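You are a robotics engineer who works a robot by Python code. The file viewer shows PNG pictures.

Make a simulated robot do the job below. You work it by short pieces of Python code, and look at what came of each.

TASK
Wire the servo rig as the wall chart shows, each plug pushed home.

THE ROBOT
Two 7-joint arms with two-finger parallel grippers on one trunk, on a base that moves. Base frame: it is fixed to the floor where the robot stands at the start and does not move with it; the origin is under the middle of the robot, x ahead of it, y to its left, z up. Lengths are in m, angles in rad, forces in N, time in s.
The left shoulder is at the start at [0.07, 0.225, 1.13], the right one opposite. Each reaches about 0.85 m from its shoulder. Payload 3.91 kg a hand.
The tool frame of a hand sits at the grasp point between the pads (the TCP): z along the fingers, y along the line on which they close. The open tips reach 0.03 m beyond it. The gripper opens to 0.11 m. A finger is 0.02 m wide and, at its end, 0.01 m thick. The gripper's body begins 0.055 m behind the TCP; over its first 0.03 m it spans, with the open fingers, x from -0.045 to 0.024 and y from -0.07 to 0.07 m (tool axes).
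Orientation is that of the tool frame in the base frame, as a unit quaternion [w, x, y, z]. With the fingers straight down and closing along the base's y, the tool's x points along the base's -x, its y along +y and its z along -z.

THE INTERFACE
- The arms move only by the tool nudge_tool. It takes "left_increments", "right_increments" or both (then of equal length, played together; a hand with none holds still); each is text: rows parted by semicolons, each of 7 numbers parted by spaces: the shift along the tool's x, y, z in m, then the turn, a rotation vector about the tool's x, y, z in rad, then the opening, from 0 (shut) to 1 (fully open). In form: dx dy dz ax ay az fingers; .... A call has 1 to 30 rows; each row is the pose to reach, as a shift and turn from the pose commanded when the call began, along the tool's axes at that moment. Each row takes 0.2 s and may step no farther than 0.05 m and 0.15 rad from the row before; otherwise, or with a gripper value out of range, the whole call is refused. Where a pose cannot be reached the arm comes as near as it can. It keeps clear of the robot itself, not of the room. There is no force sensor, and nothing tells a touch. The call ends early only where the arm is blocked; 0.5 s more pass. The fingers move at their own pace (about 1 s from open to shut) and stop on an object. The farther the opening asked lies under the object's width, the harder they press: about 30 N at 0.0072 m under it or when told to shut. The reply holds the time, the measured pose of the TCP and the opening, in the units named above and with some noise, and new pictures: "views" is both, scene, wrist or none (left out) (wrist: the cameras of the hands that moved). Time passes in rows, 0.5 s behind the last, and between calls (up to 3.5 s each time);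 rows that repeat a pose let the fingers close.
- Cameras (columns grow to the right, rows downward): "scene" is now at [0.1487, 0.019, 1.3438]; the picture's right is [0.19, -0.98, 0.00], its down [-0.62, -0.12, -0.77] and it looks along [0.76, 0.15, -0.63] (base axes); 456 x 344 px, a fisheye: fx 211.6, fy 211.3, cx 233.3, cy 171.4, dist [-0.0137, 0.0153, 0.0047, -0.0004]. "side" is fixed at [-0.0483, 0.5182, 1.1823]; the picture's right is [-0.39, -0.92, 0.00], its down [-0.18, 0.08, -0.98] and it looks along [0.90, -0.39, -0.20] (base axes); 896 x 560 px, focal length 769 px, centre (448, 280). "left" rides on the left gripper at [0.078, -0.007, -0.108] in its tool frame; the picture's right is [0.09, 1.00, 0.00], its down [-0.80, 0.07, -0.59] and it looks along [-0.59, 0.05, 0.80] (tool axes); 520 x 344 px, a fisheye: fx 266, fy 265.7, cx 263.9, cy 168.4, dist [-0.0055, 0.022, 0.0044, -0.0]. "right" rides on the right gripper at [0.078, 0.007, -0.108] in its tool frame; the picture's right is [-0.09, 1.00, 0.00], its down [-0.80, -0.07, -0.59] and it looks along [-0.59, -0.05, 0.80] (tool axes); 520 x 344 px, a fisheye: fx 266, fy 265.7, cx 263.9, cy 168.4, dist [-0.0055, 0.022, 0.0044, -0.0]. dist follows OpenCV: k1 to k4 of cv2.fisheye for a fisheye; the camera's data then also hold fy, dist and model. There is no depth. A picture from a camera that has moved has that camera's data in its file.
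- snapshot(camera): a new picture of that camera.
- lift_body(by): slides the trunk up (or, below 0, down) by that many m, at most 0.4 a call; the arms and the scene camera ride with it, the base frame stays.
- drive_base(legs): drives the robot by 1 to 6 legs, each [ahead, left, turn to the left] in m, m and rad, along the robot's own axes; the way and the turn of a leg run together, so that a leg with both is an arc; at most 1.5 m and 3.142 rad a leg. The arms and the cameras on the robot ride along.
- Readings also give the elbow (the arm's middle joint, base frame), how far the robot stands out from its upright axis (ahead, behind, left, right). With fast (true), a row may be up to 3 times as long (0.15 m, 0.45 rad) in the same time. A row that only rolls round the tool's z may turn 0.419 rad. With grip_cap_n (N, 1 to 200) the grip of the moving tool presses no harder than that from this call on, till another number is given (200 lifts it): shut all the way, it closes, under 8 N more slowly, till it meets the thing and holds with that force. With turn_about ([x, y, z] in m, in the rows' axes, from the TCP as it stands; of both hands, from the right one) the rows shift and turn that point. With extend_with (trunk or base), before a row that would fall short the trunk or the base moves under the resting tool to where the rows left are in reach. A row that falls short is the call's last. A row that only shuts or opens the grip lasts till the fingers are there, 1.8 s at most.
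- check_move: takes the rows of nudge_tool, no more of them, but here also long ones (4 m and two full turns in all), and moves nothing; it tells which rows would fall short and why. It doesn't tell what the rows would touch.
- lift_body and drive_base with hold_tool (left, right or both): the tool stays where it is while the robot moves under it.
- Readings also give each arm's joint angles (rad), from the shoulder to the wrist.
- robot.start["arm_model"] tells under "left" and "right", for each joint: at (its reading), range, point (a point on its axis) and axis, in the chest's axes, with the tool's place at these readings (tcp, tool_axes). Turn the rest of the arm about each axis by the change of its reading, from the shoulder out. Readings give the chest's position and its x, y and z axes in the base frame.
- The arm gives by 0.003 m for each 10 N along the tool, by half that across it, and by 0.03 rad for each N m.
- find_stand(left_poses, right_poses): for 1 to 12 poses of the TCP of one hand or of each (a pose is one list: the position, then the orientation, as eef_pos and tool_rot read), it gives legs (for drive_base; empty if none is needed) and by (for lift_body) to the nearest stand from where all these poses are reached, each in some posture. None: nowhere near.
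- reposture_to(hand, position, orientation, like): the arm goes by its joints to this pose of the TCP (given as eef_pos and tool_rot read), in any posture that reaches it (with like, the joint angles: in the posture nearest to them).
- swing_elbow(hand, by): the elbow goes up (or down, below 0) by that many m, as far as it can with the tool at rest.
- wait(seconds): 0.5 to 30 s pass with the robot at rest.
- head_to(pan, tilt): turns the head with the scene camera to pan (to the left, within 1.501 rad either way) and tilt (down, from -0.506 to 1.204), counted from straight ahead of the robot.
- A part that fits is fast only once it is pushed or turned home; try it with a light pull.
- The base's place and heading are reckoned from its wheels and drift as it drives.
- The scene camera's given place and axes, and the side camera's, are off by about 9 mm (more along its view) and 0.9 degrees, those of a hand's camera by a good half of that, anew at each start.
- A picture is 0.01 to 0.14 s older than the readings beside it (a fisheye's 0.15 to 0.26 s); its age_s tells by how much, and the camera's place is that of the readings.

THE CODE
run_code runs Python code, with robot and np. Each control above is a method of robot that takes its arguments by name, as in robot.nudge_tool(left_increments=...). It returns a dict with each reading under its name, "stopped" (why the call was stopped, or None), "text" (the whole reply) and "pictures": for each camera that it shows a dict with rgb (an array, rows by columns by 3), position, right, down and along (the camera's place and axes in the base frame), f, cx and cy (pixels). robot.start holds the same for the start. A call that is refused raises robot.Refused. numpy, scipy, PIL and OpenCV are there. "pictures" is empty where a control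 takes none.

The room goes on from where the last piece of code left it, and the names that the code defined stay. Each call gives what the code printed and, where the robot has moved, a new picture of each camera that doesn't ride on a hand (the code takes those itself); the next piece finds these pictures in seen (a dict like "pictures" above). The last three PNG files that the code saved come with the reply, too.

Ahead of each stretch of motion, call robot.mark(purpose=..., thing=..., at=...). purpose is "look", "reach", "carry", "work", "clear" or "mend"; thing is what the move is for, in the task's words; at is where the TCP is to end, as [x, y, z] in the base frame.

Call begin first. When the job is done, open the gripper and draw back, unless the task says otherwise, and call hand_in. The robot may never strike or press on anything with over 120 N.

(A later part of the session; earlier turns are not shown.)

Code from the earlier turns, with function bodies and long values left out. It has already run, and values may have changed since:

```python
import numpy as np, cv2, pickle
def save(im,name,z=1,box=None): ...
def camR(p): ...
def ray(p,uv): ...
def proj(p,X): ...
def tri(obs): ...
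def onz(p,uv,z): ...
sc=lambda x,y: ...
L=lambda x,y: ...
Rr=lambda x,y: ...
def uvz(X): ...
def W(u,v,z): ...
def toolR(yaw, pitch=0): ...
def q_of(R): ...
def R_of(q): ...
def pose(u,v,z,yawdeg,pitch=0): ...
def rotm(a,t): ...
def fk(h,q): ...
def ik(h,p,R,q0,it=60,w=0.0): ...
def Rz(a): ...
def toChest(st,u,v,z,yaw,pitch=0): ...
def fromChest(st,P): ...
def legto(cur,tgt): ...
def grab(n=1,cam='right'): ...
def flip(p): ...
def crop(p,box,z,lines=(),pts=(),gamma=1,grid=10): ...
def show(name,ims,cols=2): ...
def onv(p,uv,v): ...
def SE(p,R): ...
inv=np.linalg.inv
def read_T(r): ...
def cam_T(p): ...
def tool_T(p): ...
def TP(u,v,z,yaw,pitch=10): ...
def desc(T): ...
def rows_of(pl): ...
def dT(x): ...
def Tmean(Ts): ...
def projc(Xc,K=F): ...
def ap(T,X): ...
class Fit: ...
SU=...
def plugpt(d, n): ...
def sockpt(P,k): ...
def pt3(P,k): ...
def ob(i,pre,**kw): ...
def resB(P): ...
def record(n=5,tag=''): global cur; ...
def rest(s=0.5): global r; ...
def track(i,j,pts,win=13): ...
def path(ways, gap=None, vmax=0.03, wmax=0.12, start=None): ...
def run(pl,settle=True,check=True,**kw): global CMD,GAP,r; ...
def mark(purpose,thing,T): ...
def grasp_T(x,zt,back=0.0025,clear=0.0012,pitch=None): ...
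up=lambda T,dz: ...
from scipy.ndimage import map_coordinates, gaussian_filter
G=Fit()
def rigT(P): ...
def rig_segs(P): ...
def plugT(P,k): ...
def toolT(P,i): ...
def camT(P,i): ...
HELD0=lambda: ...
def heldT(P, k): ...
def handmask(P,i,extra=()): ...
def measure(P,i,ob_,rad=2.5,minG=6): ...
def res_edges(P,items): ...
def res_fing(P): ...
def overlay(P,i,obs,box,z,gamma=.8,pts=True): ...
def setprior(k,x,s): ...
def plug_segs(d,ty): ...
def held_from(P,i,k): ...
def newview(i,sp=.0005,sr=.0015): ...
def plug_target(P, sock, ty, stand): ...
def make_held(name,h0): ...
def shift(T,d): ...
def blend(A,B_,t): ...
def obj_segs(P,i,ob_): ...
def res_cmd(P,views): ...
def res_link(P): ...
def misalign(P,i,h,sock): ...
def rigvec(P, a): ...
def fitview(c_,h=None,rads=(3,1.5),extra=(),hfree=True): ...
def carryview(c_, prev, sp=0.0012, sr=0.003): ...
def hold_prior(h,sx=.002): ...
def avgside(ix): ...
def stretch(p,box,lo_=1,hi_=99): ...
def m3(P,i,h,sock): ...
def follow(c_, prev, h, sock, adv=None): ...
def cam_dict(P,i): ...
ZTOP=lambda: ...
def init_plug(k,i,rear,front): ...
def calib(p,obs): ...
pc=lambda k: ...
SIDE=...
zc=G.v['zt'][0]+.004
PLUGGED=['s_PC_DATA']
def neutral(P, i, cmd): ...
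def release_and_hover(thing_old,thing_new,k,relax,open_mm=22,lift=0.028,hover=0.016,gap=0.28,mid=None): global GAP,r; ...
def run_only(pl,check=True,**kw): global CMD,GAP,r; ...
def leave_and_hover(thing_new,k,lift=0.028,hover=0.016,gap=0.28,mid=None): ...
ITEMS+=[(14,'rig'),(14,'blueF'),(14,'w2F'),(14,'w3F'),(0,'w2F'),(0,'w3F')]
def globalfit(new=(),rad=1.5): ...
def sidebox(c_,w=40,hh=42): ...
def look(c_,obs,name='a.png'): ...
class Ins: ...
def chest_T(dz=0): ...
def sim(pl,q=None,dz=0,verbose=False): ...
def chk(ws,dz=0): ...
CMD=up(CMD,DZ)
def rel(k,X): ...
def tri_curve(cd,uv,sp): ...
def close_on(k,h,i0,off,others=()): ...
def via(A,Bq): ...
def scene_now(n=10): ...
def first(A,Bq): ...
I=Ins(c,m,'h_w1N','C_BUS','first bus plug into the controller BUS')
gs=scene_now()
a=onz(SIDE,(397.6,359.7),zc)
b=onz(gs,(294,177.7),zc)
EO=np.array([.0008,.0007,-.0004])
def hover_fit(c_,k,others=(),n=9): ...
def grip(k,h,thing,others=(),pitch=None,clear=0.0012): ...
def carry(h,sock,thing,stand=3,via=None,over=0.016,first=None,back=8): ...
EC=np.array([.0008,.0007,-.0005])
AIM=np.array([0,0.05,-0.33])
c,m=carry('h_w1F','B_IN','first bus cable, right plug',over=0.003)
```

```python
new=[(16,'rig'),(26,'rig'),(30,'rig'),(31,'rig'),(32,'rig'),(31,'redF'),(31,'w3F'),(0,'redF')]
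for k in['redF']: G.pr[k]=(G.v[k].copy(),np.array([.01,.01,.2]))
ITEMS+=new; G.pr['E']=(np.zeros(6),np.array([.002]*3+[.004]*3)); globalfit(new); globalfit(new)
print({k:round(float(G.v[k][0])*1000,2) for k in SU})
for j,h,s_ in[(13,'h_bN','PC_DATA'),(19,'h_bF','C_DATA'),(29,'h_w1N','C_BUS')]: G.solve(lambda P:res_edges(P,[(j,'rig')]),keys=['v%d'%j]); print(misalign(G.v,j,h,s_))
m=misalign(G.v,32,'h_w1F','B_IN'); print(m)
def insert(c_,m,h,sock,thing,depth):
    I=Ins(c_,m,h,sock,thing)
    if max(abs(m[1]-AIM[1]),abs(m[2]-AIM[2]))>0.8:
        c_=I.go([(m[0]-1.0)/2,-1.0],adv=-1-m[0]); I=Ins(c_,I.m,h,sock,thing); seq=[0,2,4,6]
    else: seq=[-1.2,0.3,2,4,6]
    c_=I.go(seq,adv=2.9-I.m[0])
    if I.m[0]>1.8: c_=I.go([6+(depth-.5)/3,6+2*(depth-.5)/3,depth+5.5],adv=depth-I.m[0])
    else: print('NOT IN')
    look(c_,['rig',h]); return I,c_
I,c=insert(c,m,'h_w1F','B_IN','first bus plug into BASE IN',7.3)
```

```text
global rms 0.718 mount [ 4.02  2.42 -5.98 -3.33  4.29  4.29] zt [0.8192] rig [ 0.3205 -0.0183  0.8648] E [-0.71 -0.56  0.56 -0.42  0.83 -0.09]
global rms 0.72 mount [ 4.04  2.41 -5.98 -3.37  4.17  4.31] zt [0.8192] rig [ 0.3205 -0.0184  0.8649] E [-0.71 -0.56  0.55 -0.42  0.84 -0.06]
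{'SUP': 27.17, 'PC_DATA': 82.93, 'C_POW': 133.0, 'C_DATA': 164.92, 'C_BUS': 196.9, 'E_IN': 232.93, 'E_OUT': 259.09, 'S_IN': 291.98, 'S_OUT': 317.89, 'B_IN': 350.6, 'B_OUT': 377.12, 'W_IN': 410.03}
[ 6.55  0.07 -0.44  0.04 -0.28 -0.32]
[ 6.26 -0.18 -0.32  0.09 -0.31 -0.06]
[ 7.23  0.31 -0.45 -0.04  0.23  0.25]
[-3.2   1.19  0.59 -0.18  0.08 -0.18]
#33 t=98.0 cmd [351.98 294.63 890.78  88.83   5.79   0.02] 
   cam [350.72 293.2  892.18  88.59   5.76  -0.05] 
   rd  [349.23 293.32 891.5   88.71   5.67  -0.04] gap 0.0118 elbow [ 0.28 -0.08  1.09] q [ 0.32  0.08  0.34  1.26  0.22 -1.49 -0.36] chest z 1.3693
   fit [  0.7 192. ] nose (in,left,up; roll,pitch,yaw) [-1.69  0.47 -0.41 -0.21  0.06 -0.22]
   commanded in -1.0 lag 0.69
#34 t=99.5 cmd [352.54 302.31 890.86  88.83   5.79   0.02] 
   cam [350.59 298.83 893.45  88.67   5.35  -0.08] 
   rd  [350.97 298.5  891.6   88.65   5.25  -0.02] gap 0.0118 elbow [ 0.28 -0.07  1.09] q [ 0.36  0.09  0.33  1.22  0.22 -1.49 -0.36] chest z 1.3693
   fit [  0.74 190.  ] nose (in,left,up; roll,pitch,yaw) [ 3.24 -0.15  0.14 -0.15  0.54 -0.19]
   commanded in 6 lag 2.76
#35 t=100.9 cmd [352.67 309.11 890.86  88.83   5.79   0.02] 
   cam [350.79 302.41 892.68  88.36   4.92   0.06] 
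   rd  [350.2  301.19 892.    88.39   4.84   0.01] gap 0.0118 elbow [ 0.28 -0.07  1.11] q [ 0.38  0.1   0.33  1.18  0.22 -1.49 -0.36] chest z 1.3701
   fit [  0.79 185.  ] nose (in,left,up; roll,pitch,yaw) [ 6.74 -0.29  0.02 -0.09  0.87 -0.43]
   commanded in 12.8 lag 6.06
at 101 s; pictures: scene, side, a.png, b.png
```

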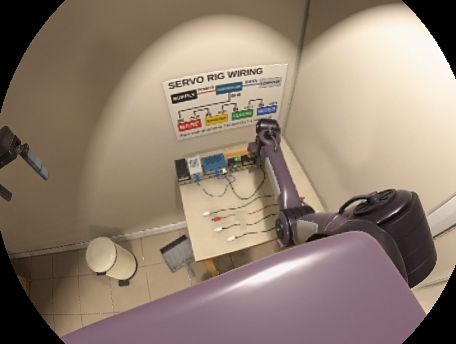

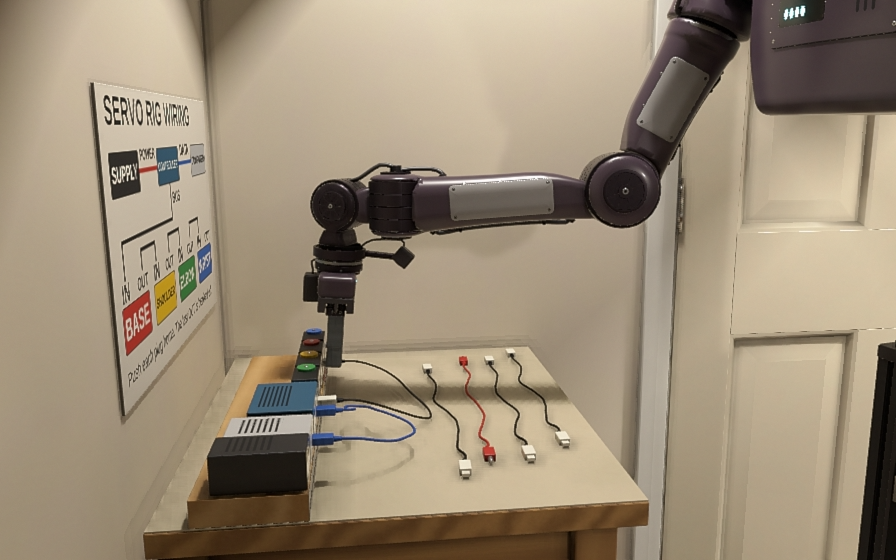

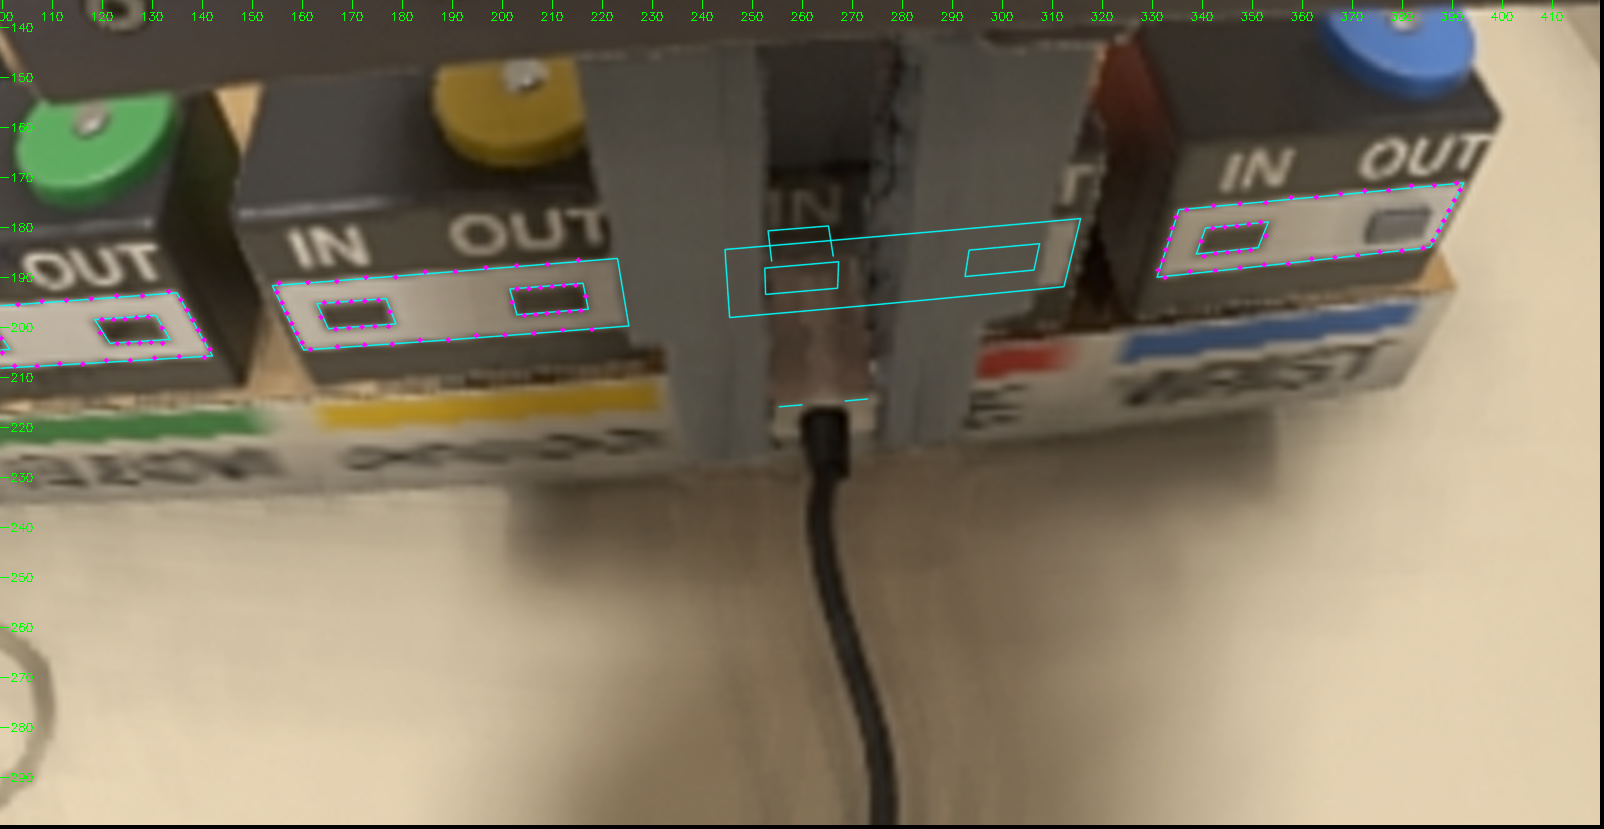

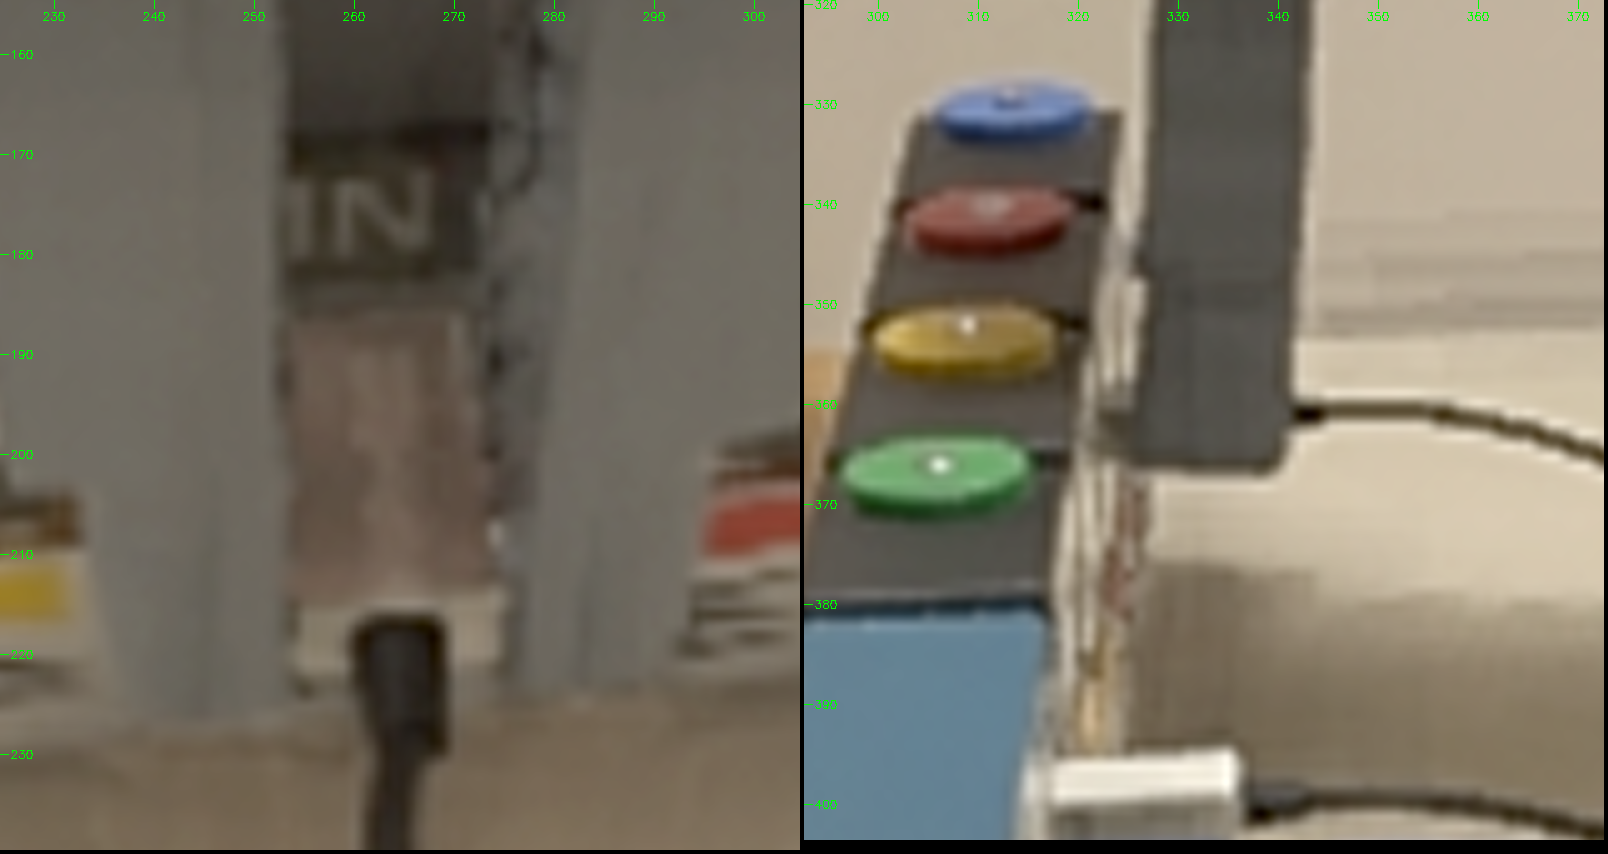

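```python
c=I.go([9,I.m[0]-1.2],adv=0)
gs=scene_now(); show('a.png',[crop(gs,(185,155,295,235),8),crop(c['side'],(400,380,500,490),6)],2)
print(onz(SIDE,(464.6,467),zc),onz(gs,(206.5,213.3),zc))
```

```text
#36 t=102.1 cmd [352.53 301.85 890.86  88.83   5.79   0.02] 
   cam [350.47 302.66 892.27  88.73   5.89   0.07] 
   rd  [350.21 300.78 891.7   88.81   5.73   0.05] gap 0.0118 elbow [ 0.28 -0.07  1.1 ] q [ 0.35  0.09  0.34  1.23  0.22 -1.48 -0.36] chest z 1.3701
   fit [  0.79 186.  ] nose (in,left,up; roll,pitch,yaw) [ 6.78 -0.32  0.07 -0.15 -0.04 -0.12]
   commanded in 5.54 lag -1.24
[0.0823 0.165  0.8235] [0.0809 0.1684 0.8235]
at 102 s; pictures: scene, side, a.png
```

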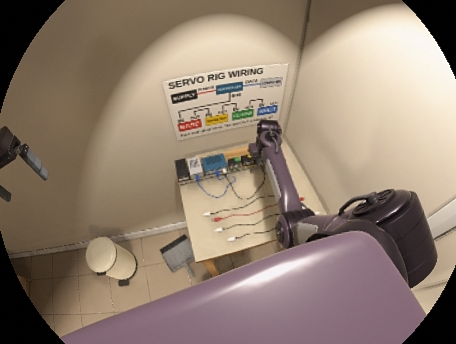

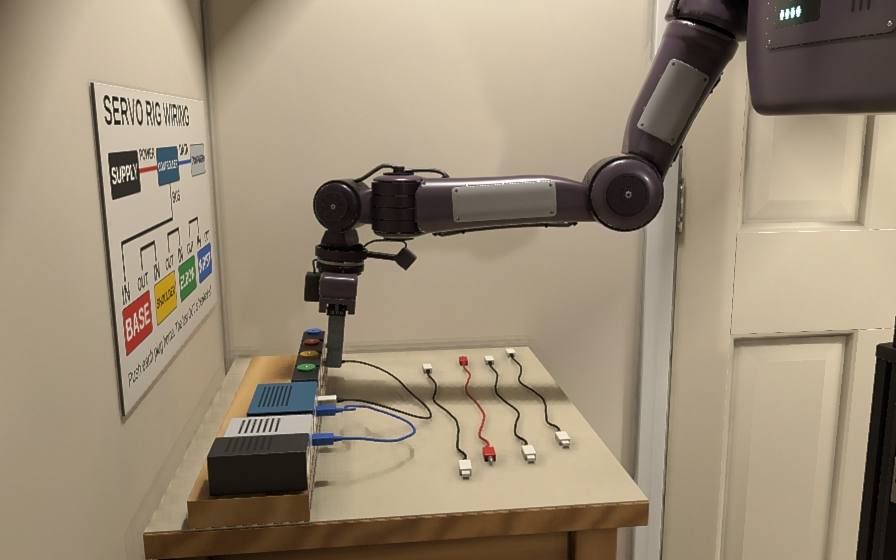

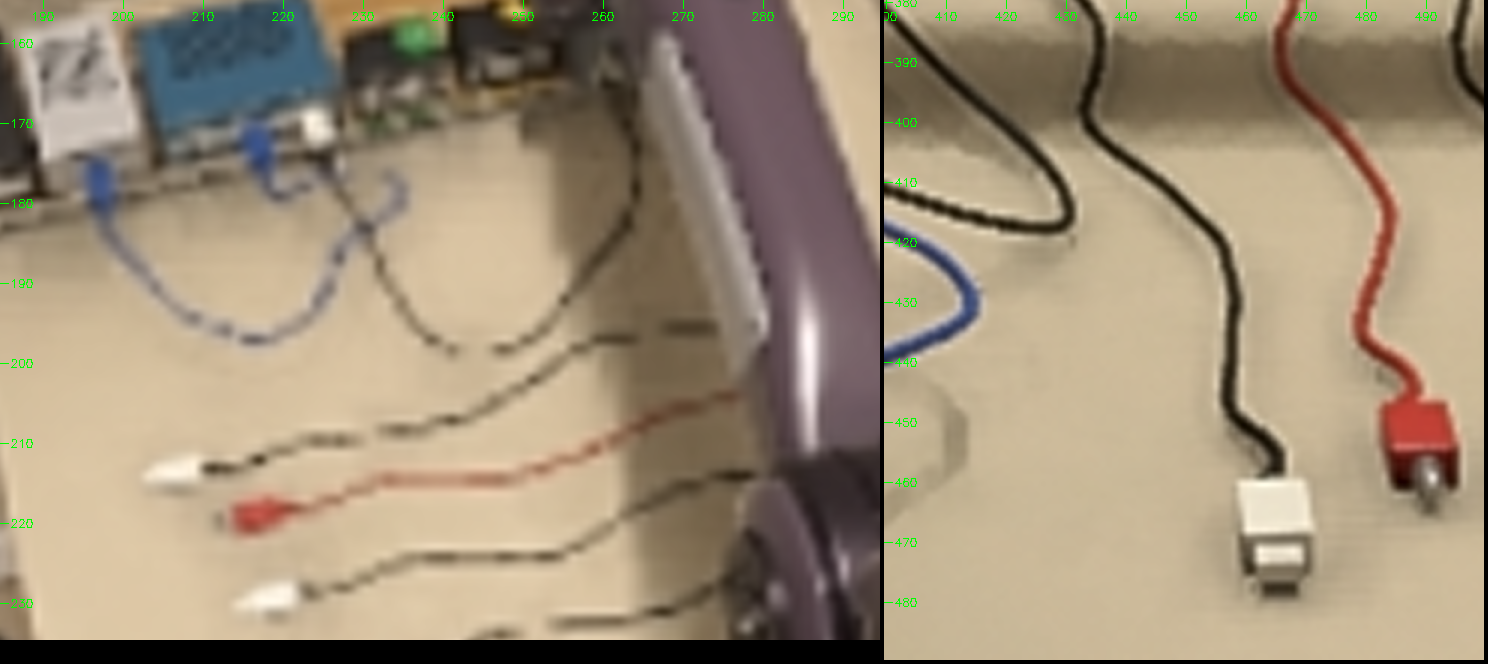

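```python
a=onz(SIDE,(427,368.3),zc); print(a)
G.add('w2Fb',[a[0],a[1],np.radians(0)],[.004,.003,.3])
I.release(20)
c=leave_and_hover('second bus cable, right plug','w2Fb',hover=0.018,gap=0.25)
hover_fit(c,'w2Fb',others=['redF','w3F'])
```

```text
[0.4293 0.1675 0.8235]
   gap 0.0199
#37 t=107.1 cmd [424.74 168.22 869.07  -0.     6.     0.  ] 
   cam [422.99 166.04 868.66  -0.03   5.8   -0.19] 
   rd  [423.41 166.54 869.9   -0.14   5.82  -0.22] gap 0.028 elbow [ 0.29 -0.16  1.08] q [ 0.07  0.11  0.31  1.48  0.95 -1.55  0.48] chest z 1.3692
   view [86, 11, 25] tool [423.16 166.74 869.79  -0.11   5.78  -0.13] plug [430.33 167.82] 0.0 n 32 rms 1.42
at 107 s; pictures: scene, side, a.png, b.png
```

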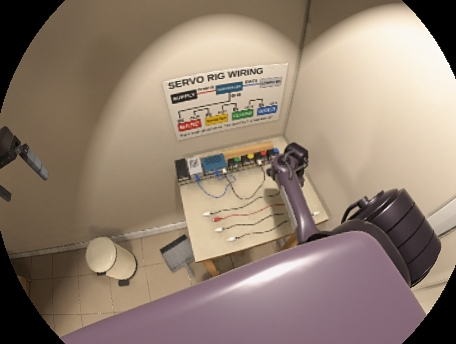

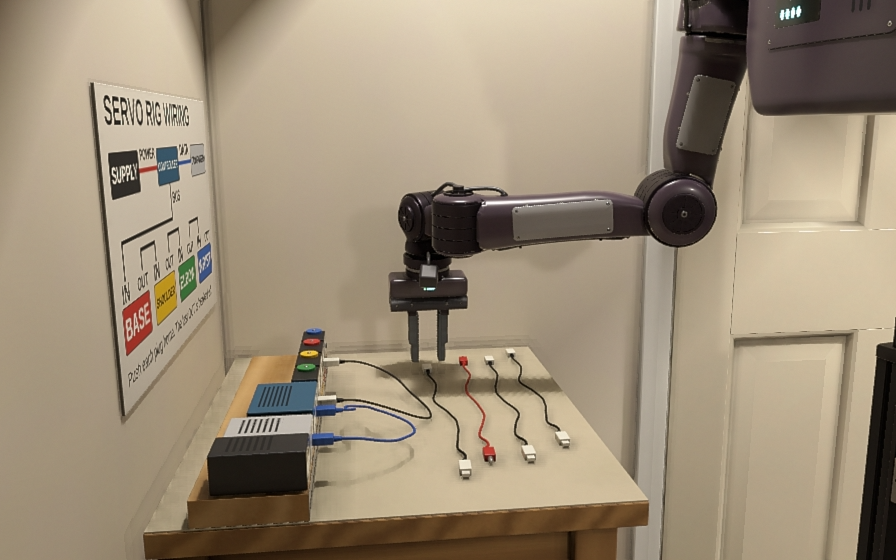

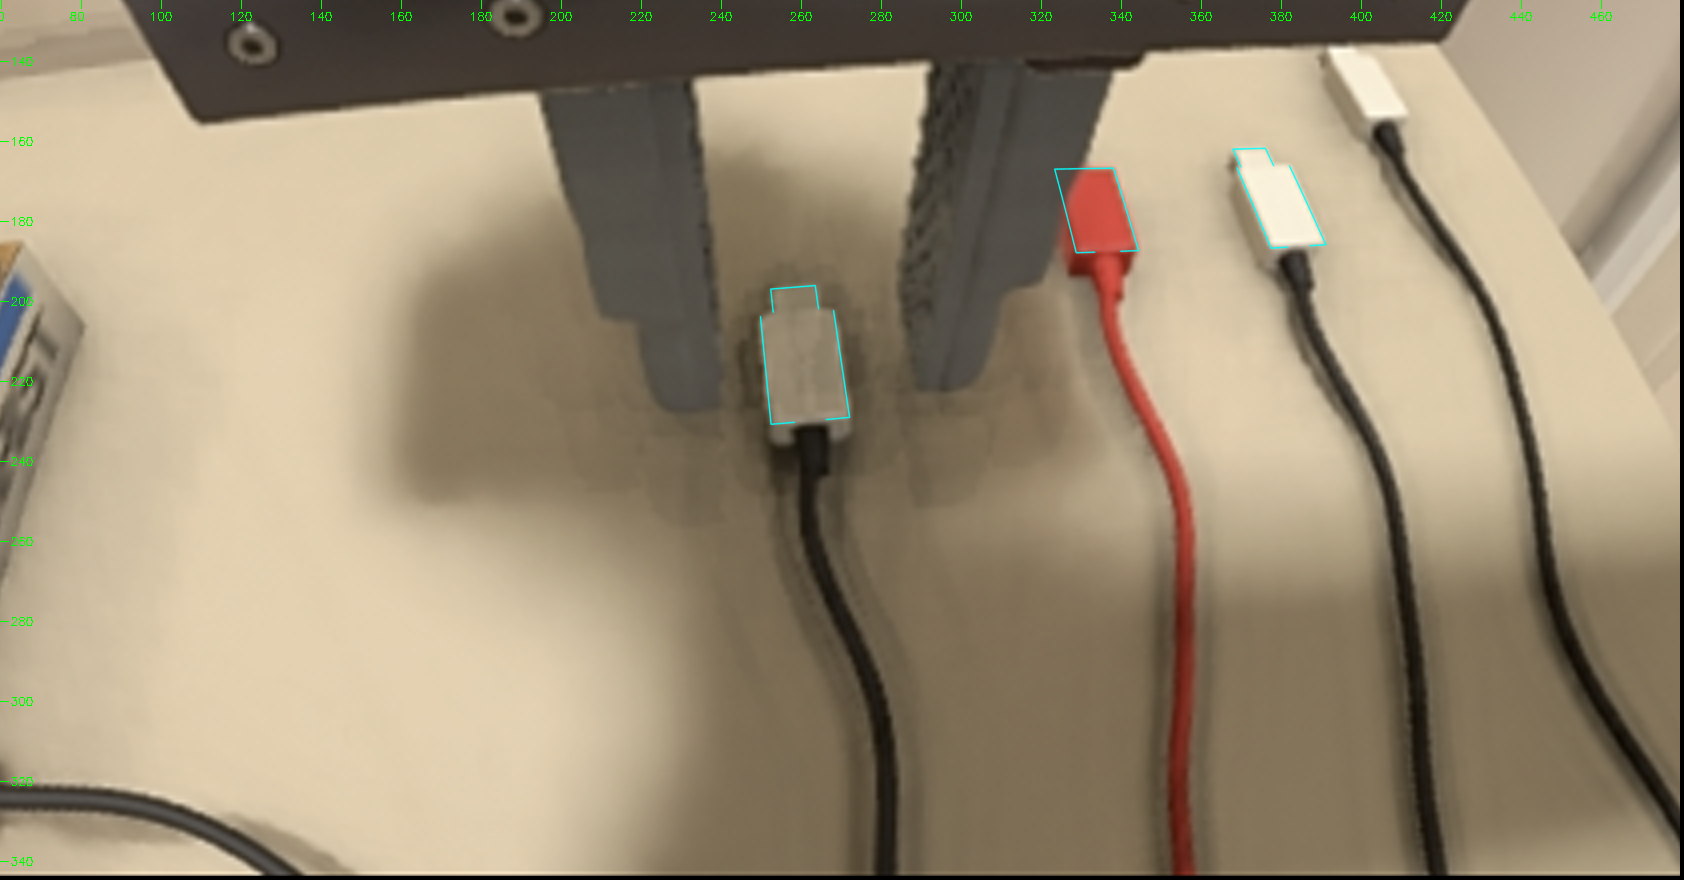

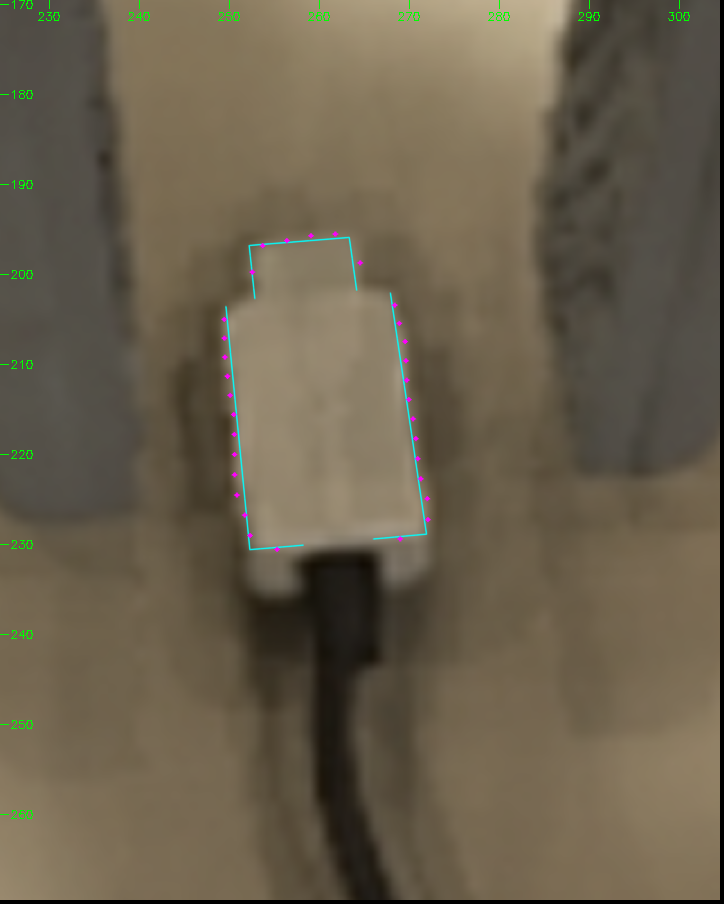

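```python
EC=np.array([.0016,.001,-.0012]); AIM=np.array([0,0.0,-0.25])
c=grip('w2Fb','h_w2F','second bus cable, right plug',others=['redF','w3F'])
def via(A,Bq):
    w=blend(A,Bq,.8); w[:3,3]=[Bq[0,3]+.008,0.258,Bq[2,3]+0.016]; return [w]
c,m=carry('h_w2F','B_OUT','second bus cable, right plug',via=via); look(c,['rig','h_w2F'])
```

```text
#38 t=109.7 cmd [426.57 169.3  850.75   0.01   6.     0.  ] 
   cam [426.72 167.63 851.79  -0.13   5.89  -0.14] 
   rd  [424.52 168.11 850.7   -0.14   5.82  -0.22] gap 0.0121 elbow [ 0.28 -0.14  1.07] q [ 0.1   0.06  0.38  1.41  0.9  -1.47  0.47] chest z 1.3692
   tool [425.61 168.15 850.77  -0.15   5.82  -0.17] n 107 plug in tool [-1.91 -0.23 27.85  3.04 -3.21  2.91]
   held [-1.74  0.18 27.84  0.01 -4.52  1.93]
#39 t=114.3 cmd [378.42 293.51 890.94  88.84   5.74  -0.  ] 
   cam [378.12 292.51 890.08  89.03   5.78   0.15] 
   rd  [376.15 291.56 891.9   88.97   5.73   0.04] gap 0.0121 elbow [ 0.28 -0.08  1.09] q [ 0.33  0.1   0.4   1.25  0.17 -1.49 -0.39] chest z 1.3692
   fit [  0.78 169.  ] held [-2.19  0.07 27.82  0.06 -5.12  0.51] 
   nose (in,left,up; roll,pitch,yaw) [-3.67 -0.27 -1.11  0.01 -0.04 -0.  ]
at 114 s; pictures: scene, side, c.png, a.png, b.png
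```

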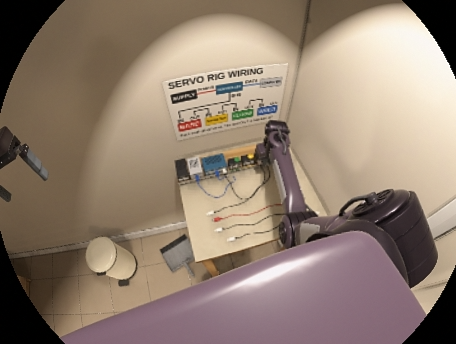

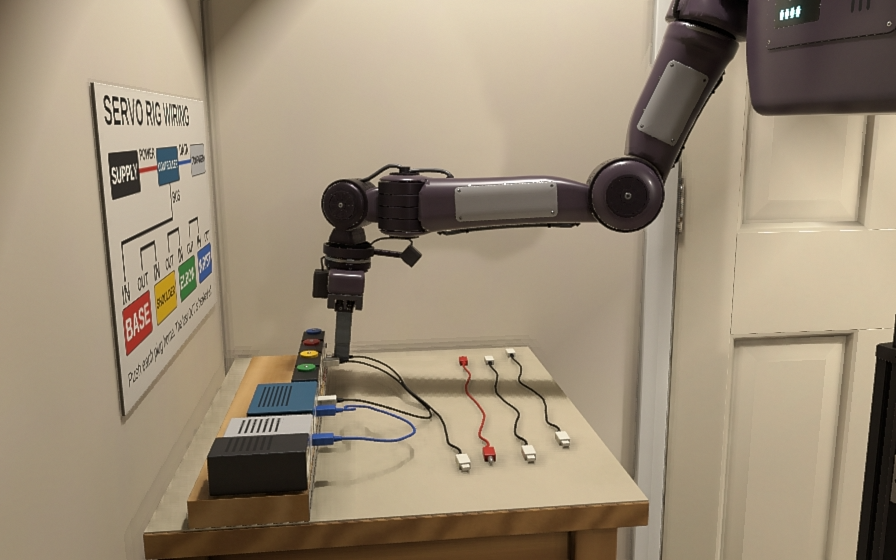

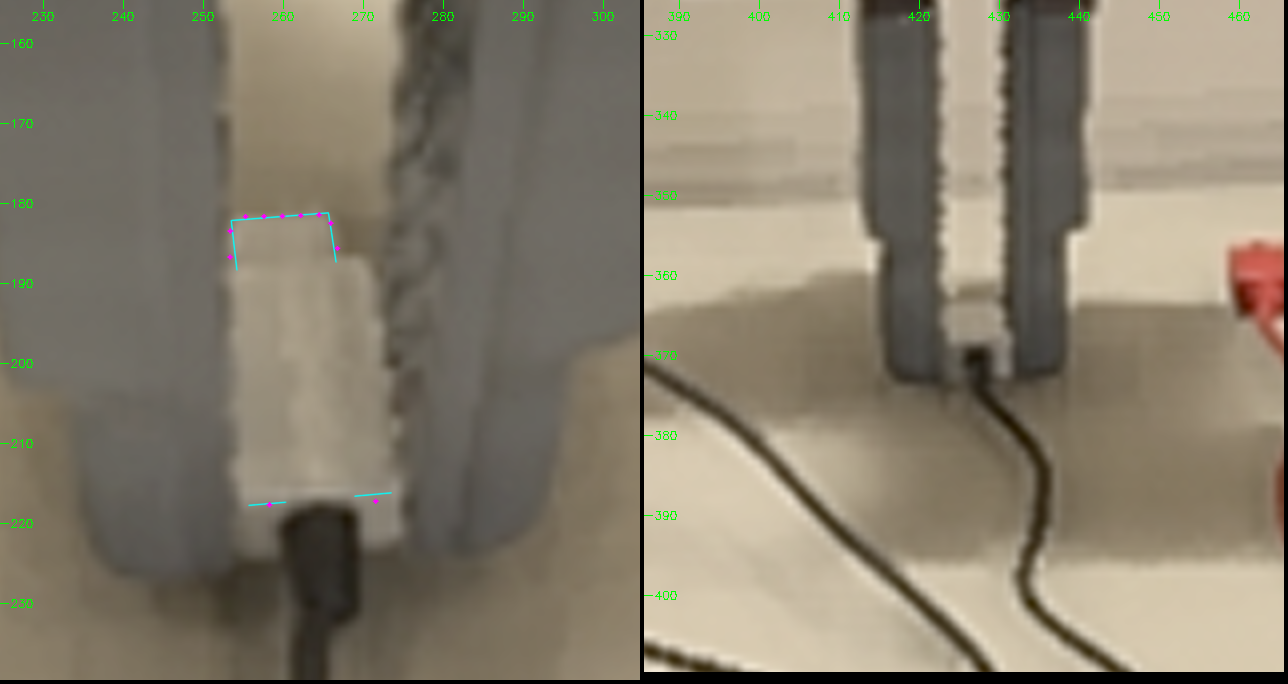

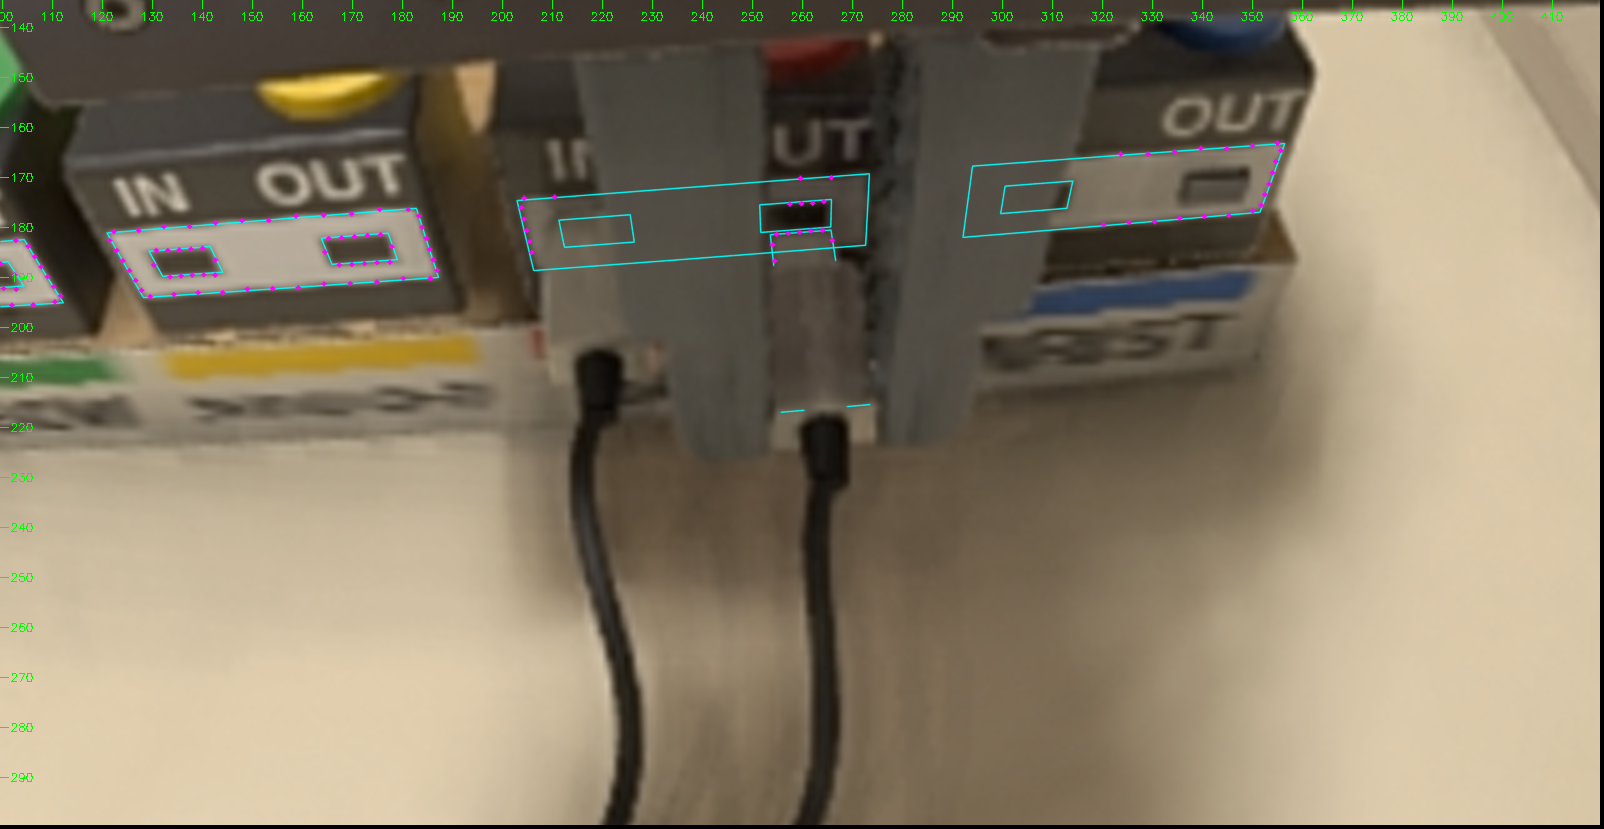

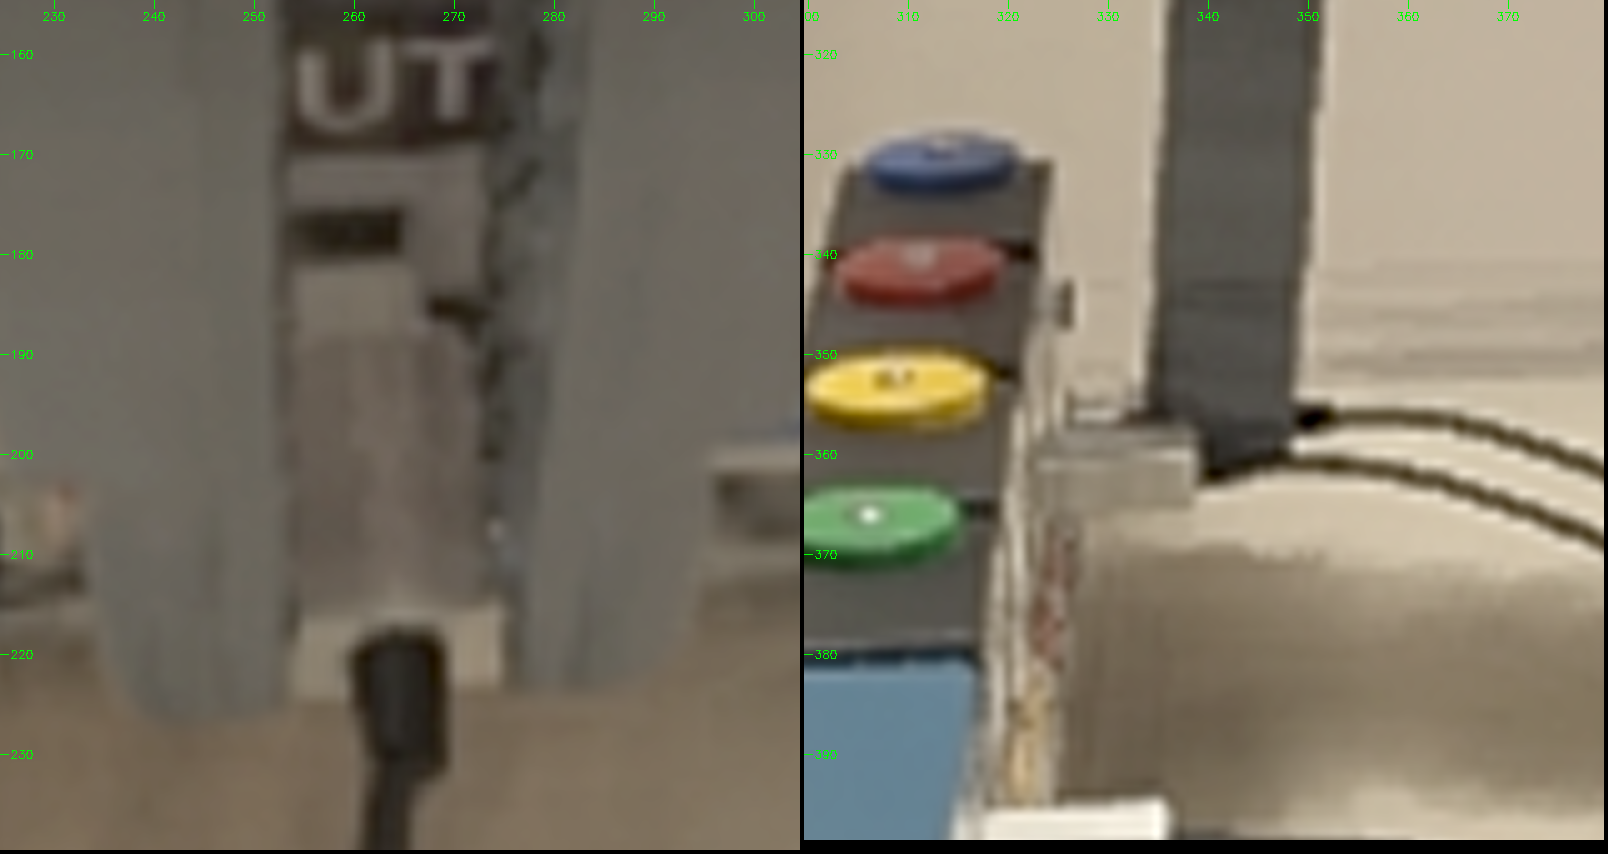

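```python
I,c=insert(c,m,'h_w2F','B_OUT','second bus plug into BASE OUT',7.2)
```

```text
#40 t=115.5 cmd [378.2  296.19 891.8   88.84   5.74  -0.  ] 
   cam [377.03 295.54 892.56  89.08   5.76   0.17] 
   rd  [377.3  294.08 891.2   88.97   5.73   0.04] gap 0.0121 elbow [ 0.28 -0.07  1.1 ] q [ 0.34  0.11  0.4   1.23  0.17 -1.49 -0.38] chest z 1.3692
   fit [  0.81 156.  ] nose (in,left,up; roll,pitch,yaw) [-0.89 -0.22  0.47 -0.06 -0.02 -0.07]
   commanded in -1.0 lag -0.11
#41 t=117.1 cmd [378.1  303.08 891.08  88.84   5.74  -0.  ] 
   cam [378.07 298.47 893.32  89.07   5.23   0.25] 
   rd  [374.83 297.63 891.9   88.97   5.23   0.13] gap 0.0121 elbow [ 0.28 -0.06  1.1 ] q [ 0.37  0.12  0.4   1.19  0.16 -1.49 -0.38] chest z 1.3698
   fit [  0.83 157.  ] nose (in,left,up; roll,pitch,yaw) [3.01 0.16 0.5  0.04 0.51 0.01]
   commanded in 6 lag 2.99
#42 t=118.5 cmd [378.23 309.78 891.08  88.84   5.74  -0.  ] 
   cam [377.8  303.32 892.77  88.86   4.92   0.17] 
   rd  [376.36 303.17 892.5   88.82   4.88   0.25] gap 0.0121 elbow [ 0.29 -0.06  1.1 ] q [ 0.39  0.13  0.39  1.16  0.17 -1.48 -0.37] chest z 1.3697
   fit [  0.82 156.  ] nose (in,left,up; roll,pitch,yaw) [ 6.99  0.2   0.34  0.06  0.81 -0.25]
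   commanded in 12.7 lag 5.71
at 119 s; pictures: scene, side, a.png, b.png
```

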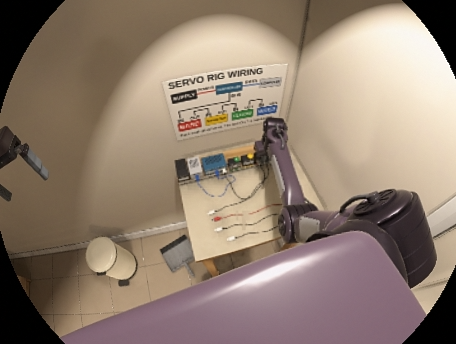

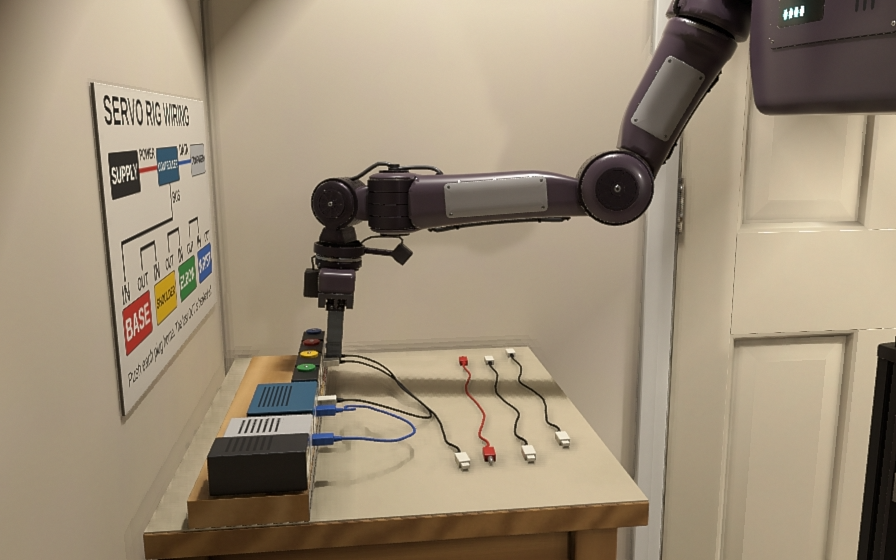

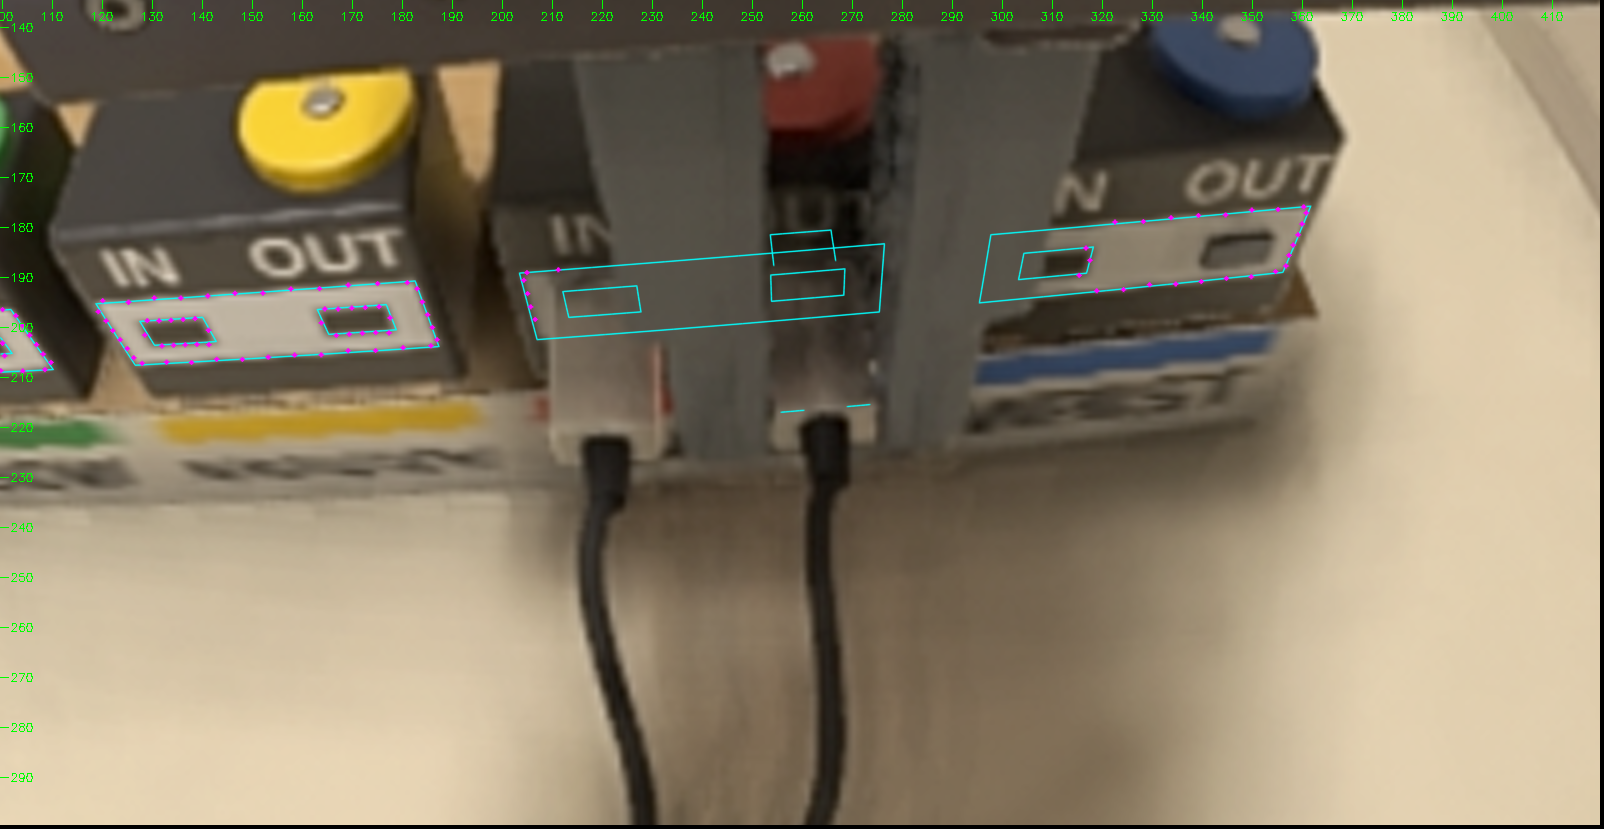

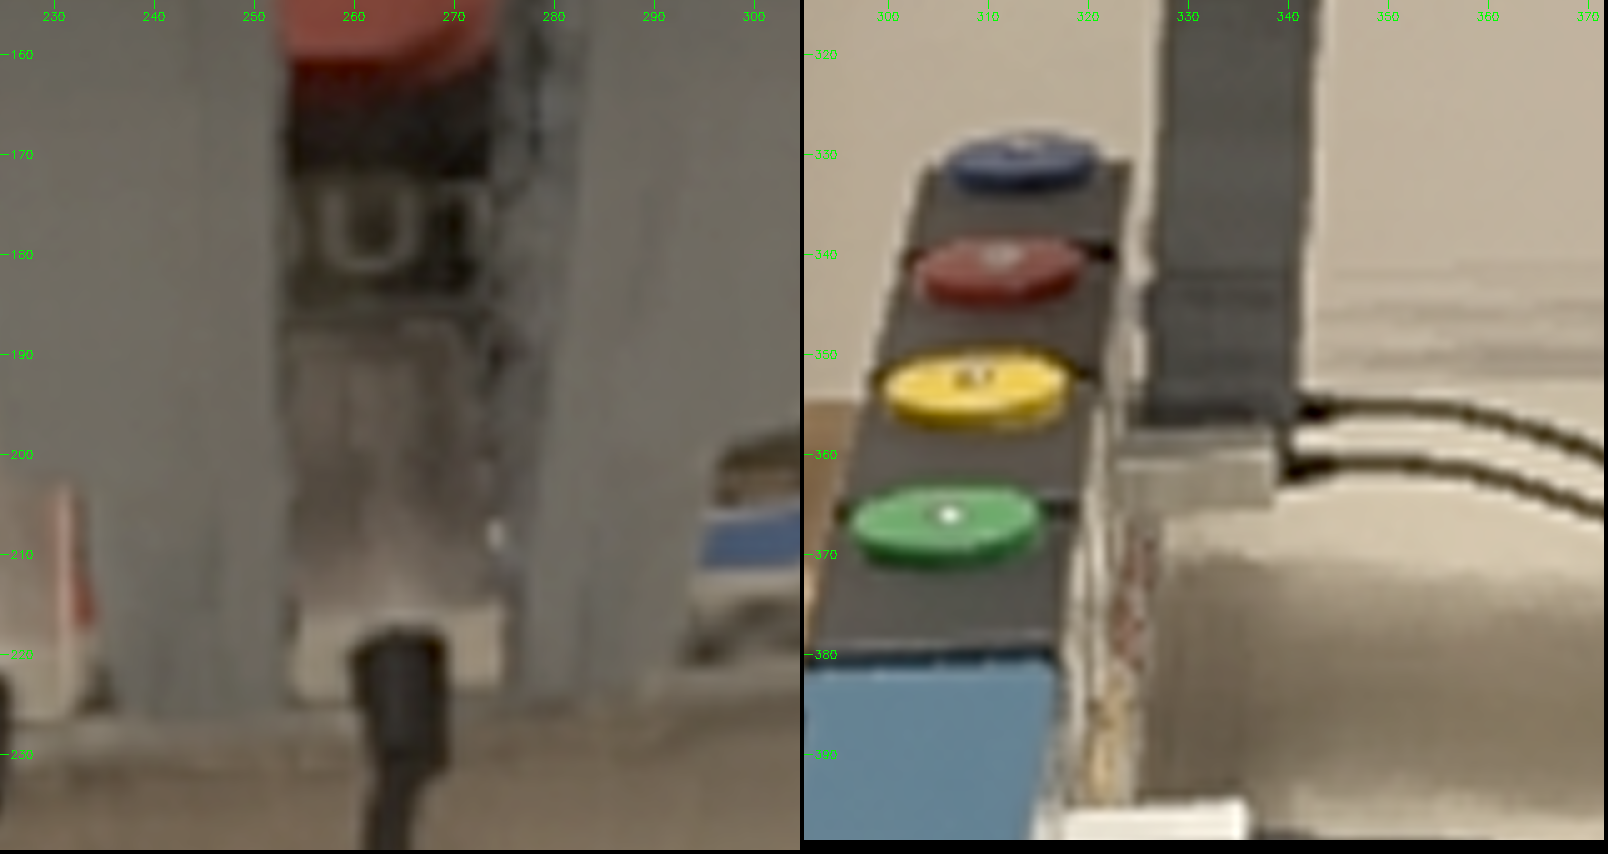

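```python
c=I.go([9,I.m[0]-1.2],adv=0)
gs=scene_now(); show('a.png',[crop(gs,(185,155,295,235),8),crop(c['side'],(400,380,500,490),7)],2)
```

```text
#43 t=119.6 cmd [378.1  302.87 891.08  88.84   5.74  -0.  ] 
   cam [377.15 302.35 891.93  89.05   5.81   0.1 ] 
   rd  [376.38 302.76 892.3   88.97   5.64   0.11] gap 0.0121 elbow [ 0.28 -0.07  1.1 ] q [ 0.37  0.12  0.39  1.2   0.17 -1.48 -0.38] chest z 1.3691
   fit [  0.85 160.  ] nose (in,left,up; roll,pitch,yaw) [ 7.02  0.24  0.39 -0.09 -0.01 -0.06]
   commanded in 5.79 lag -1.23
at 120 s; pictures: scene, side, a.png
```

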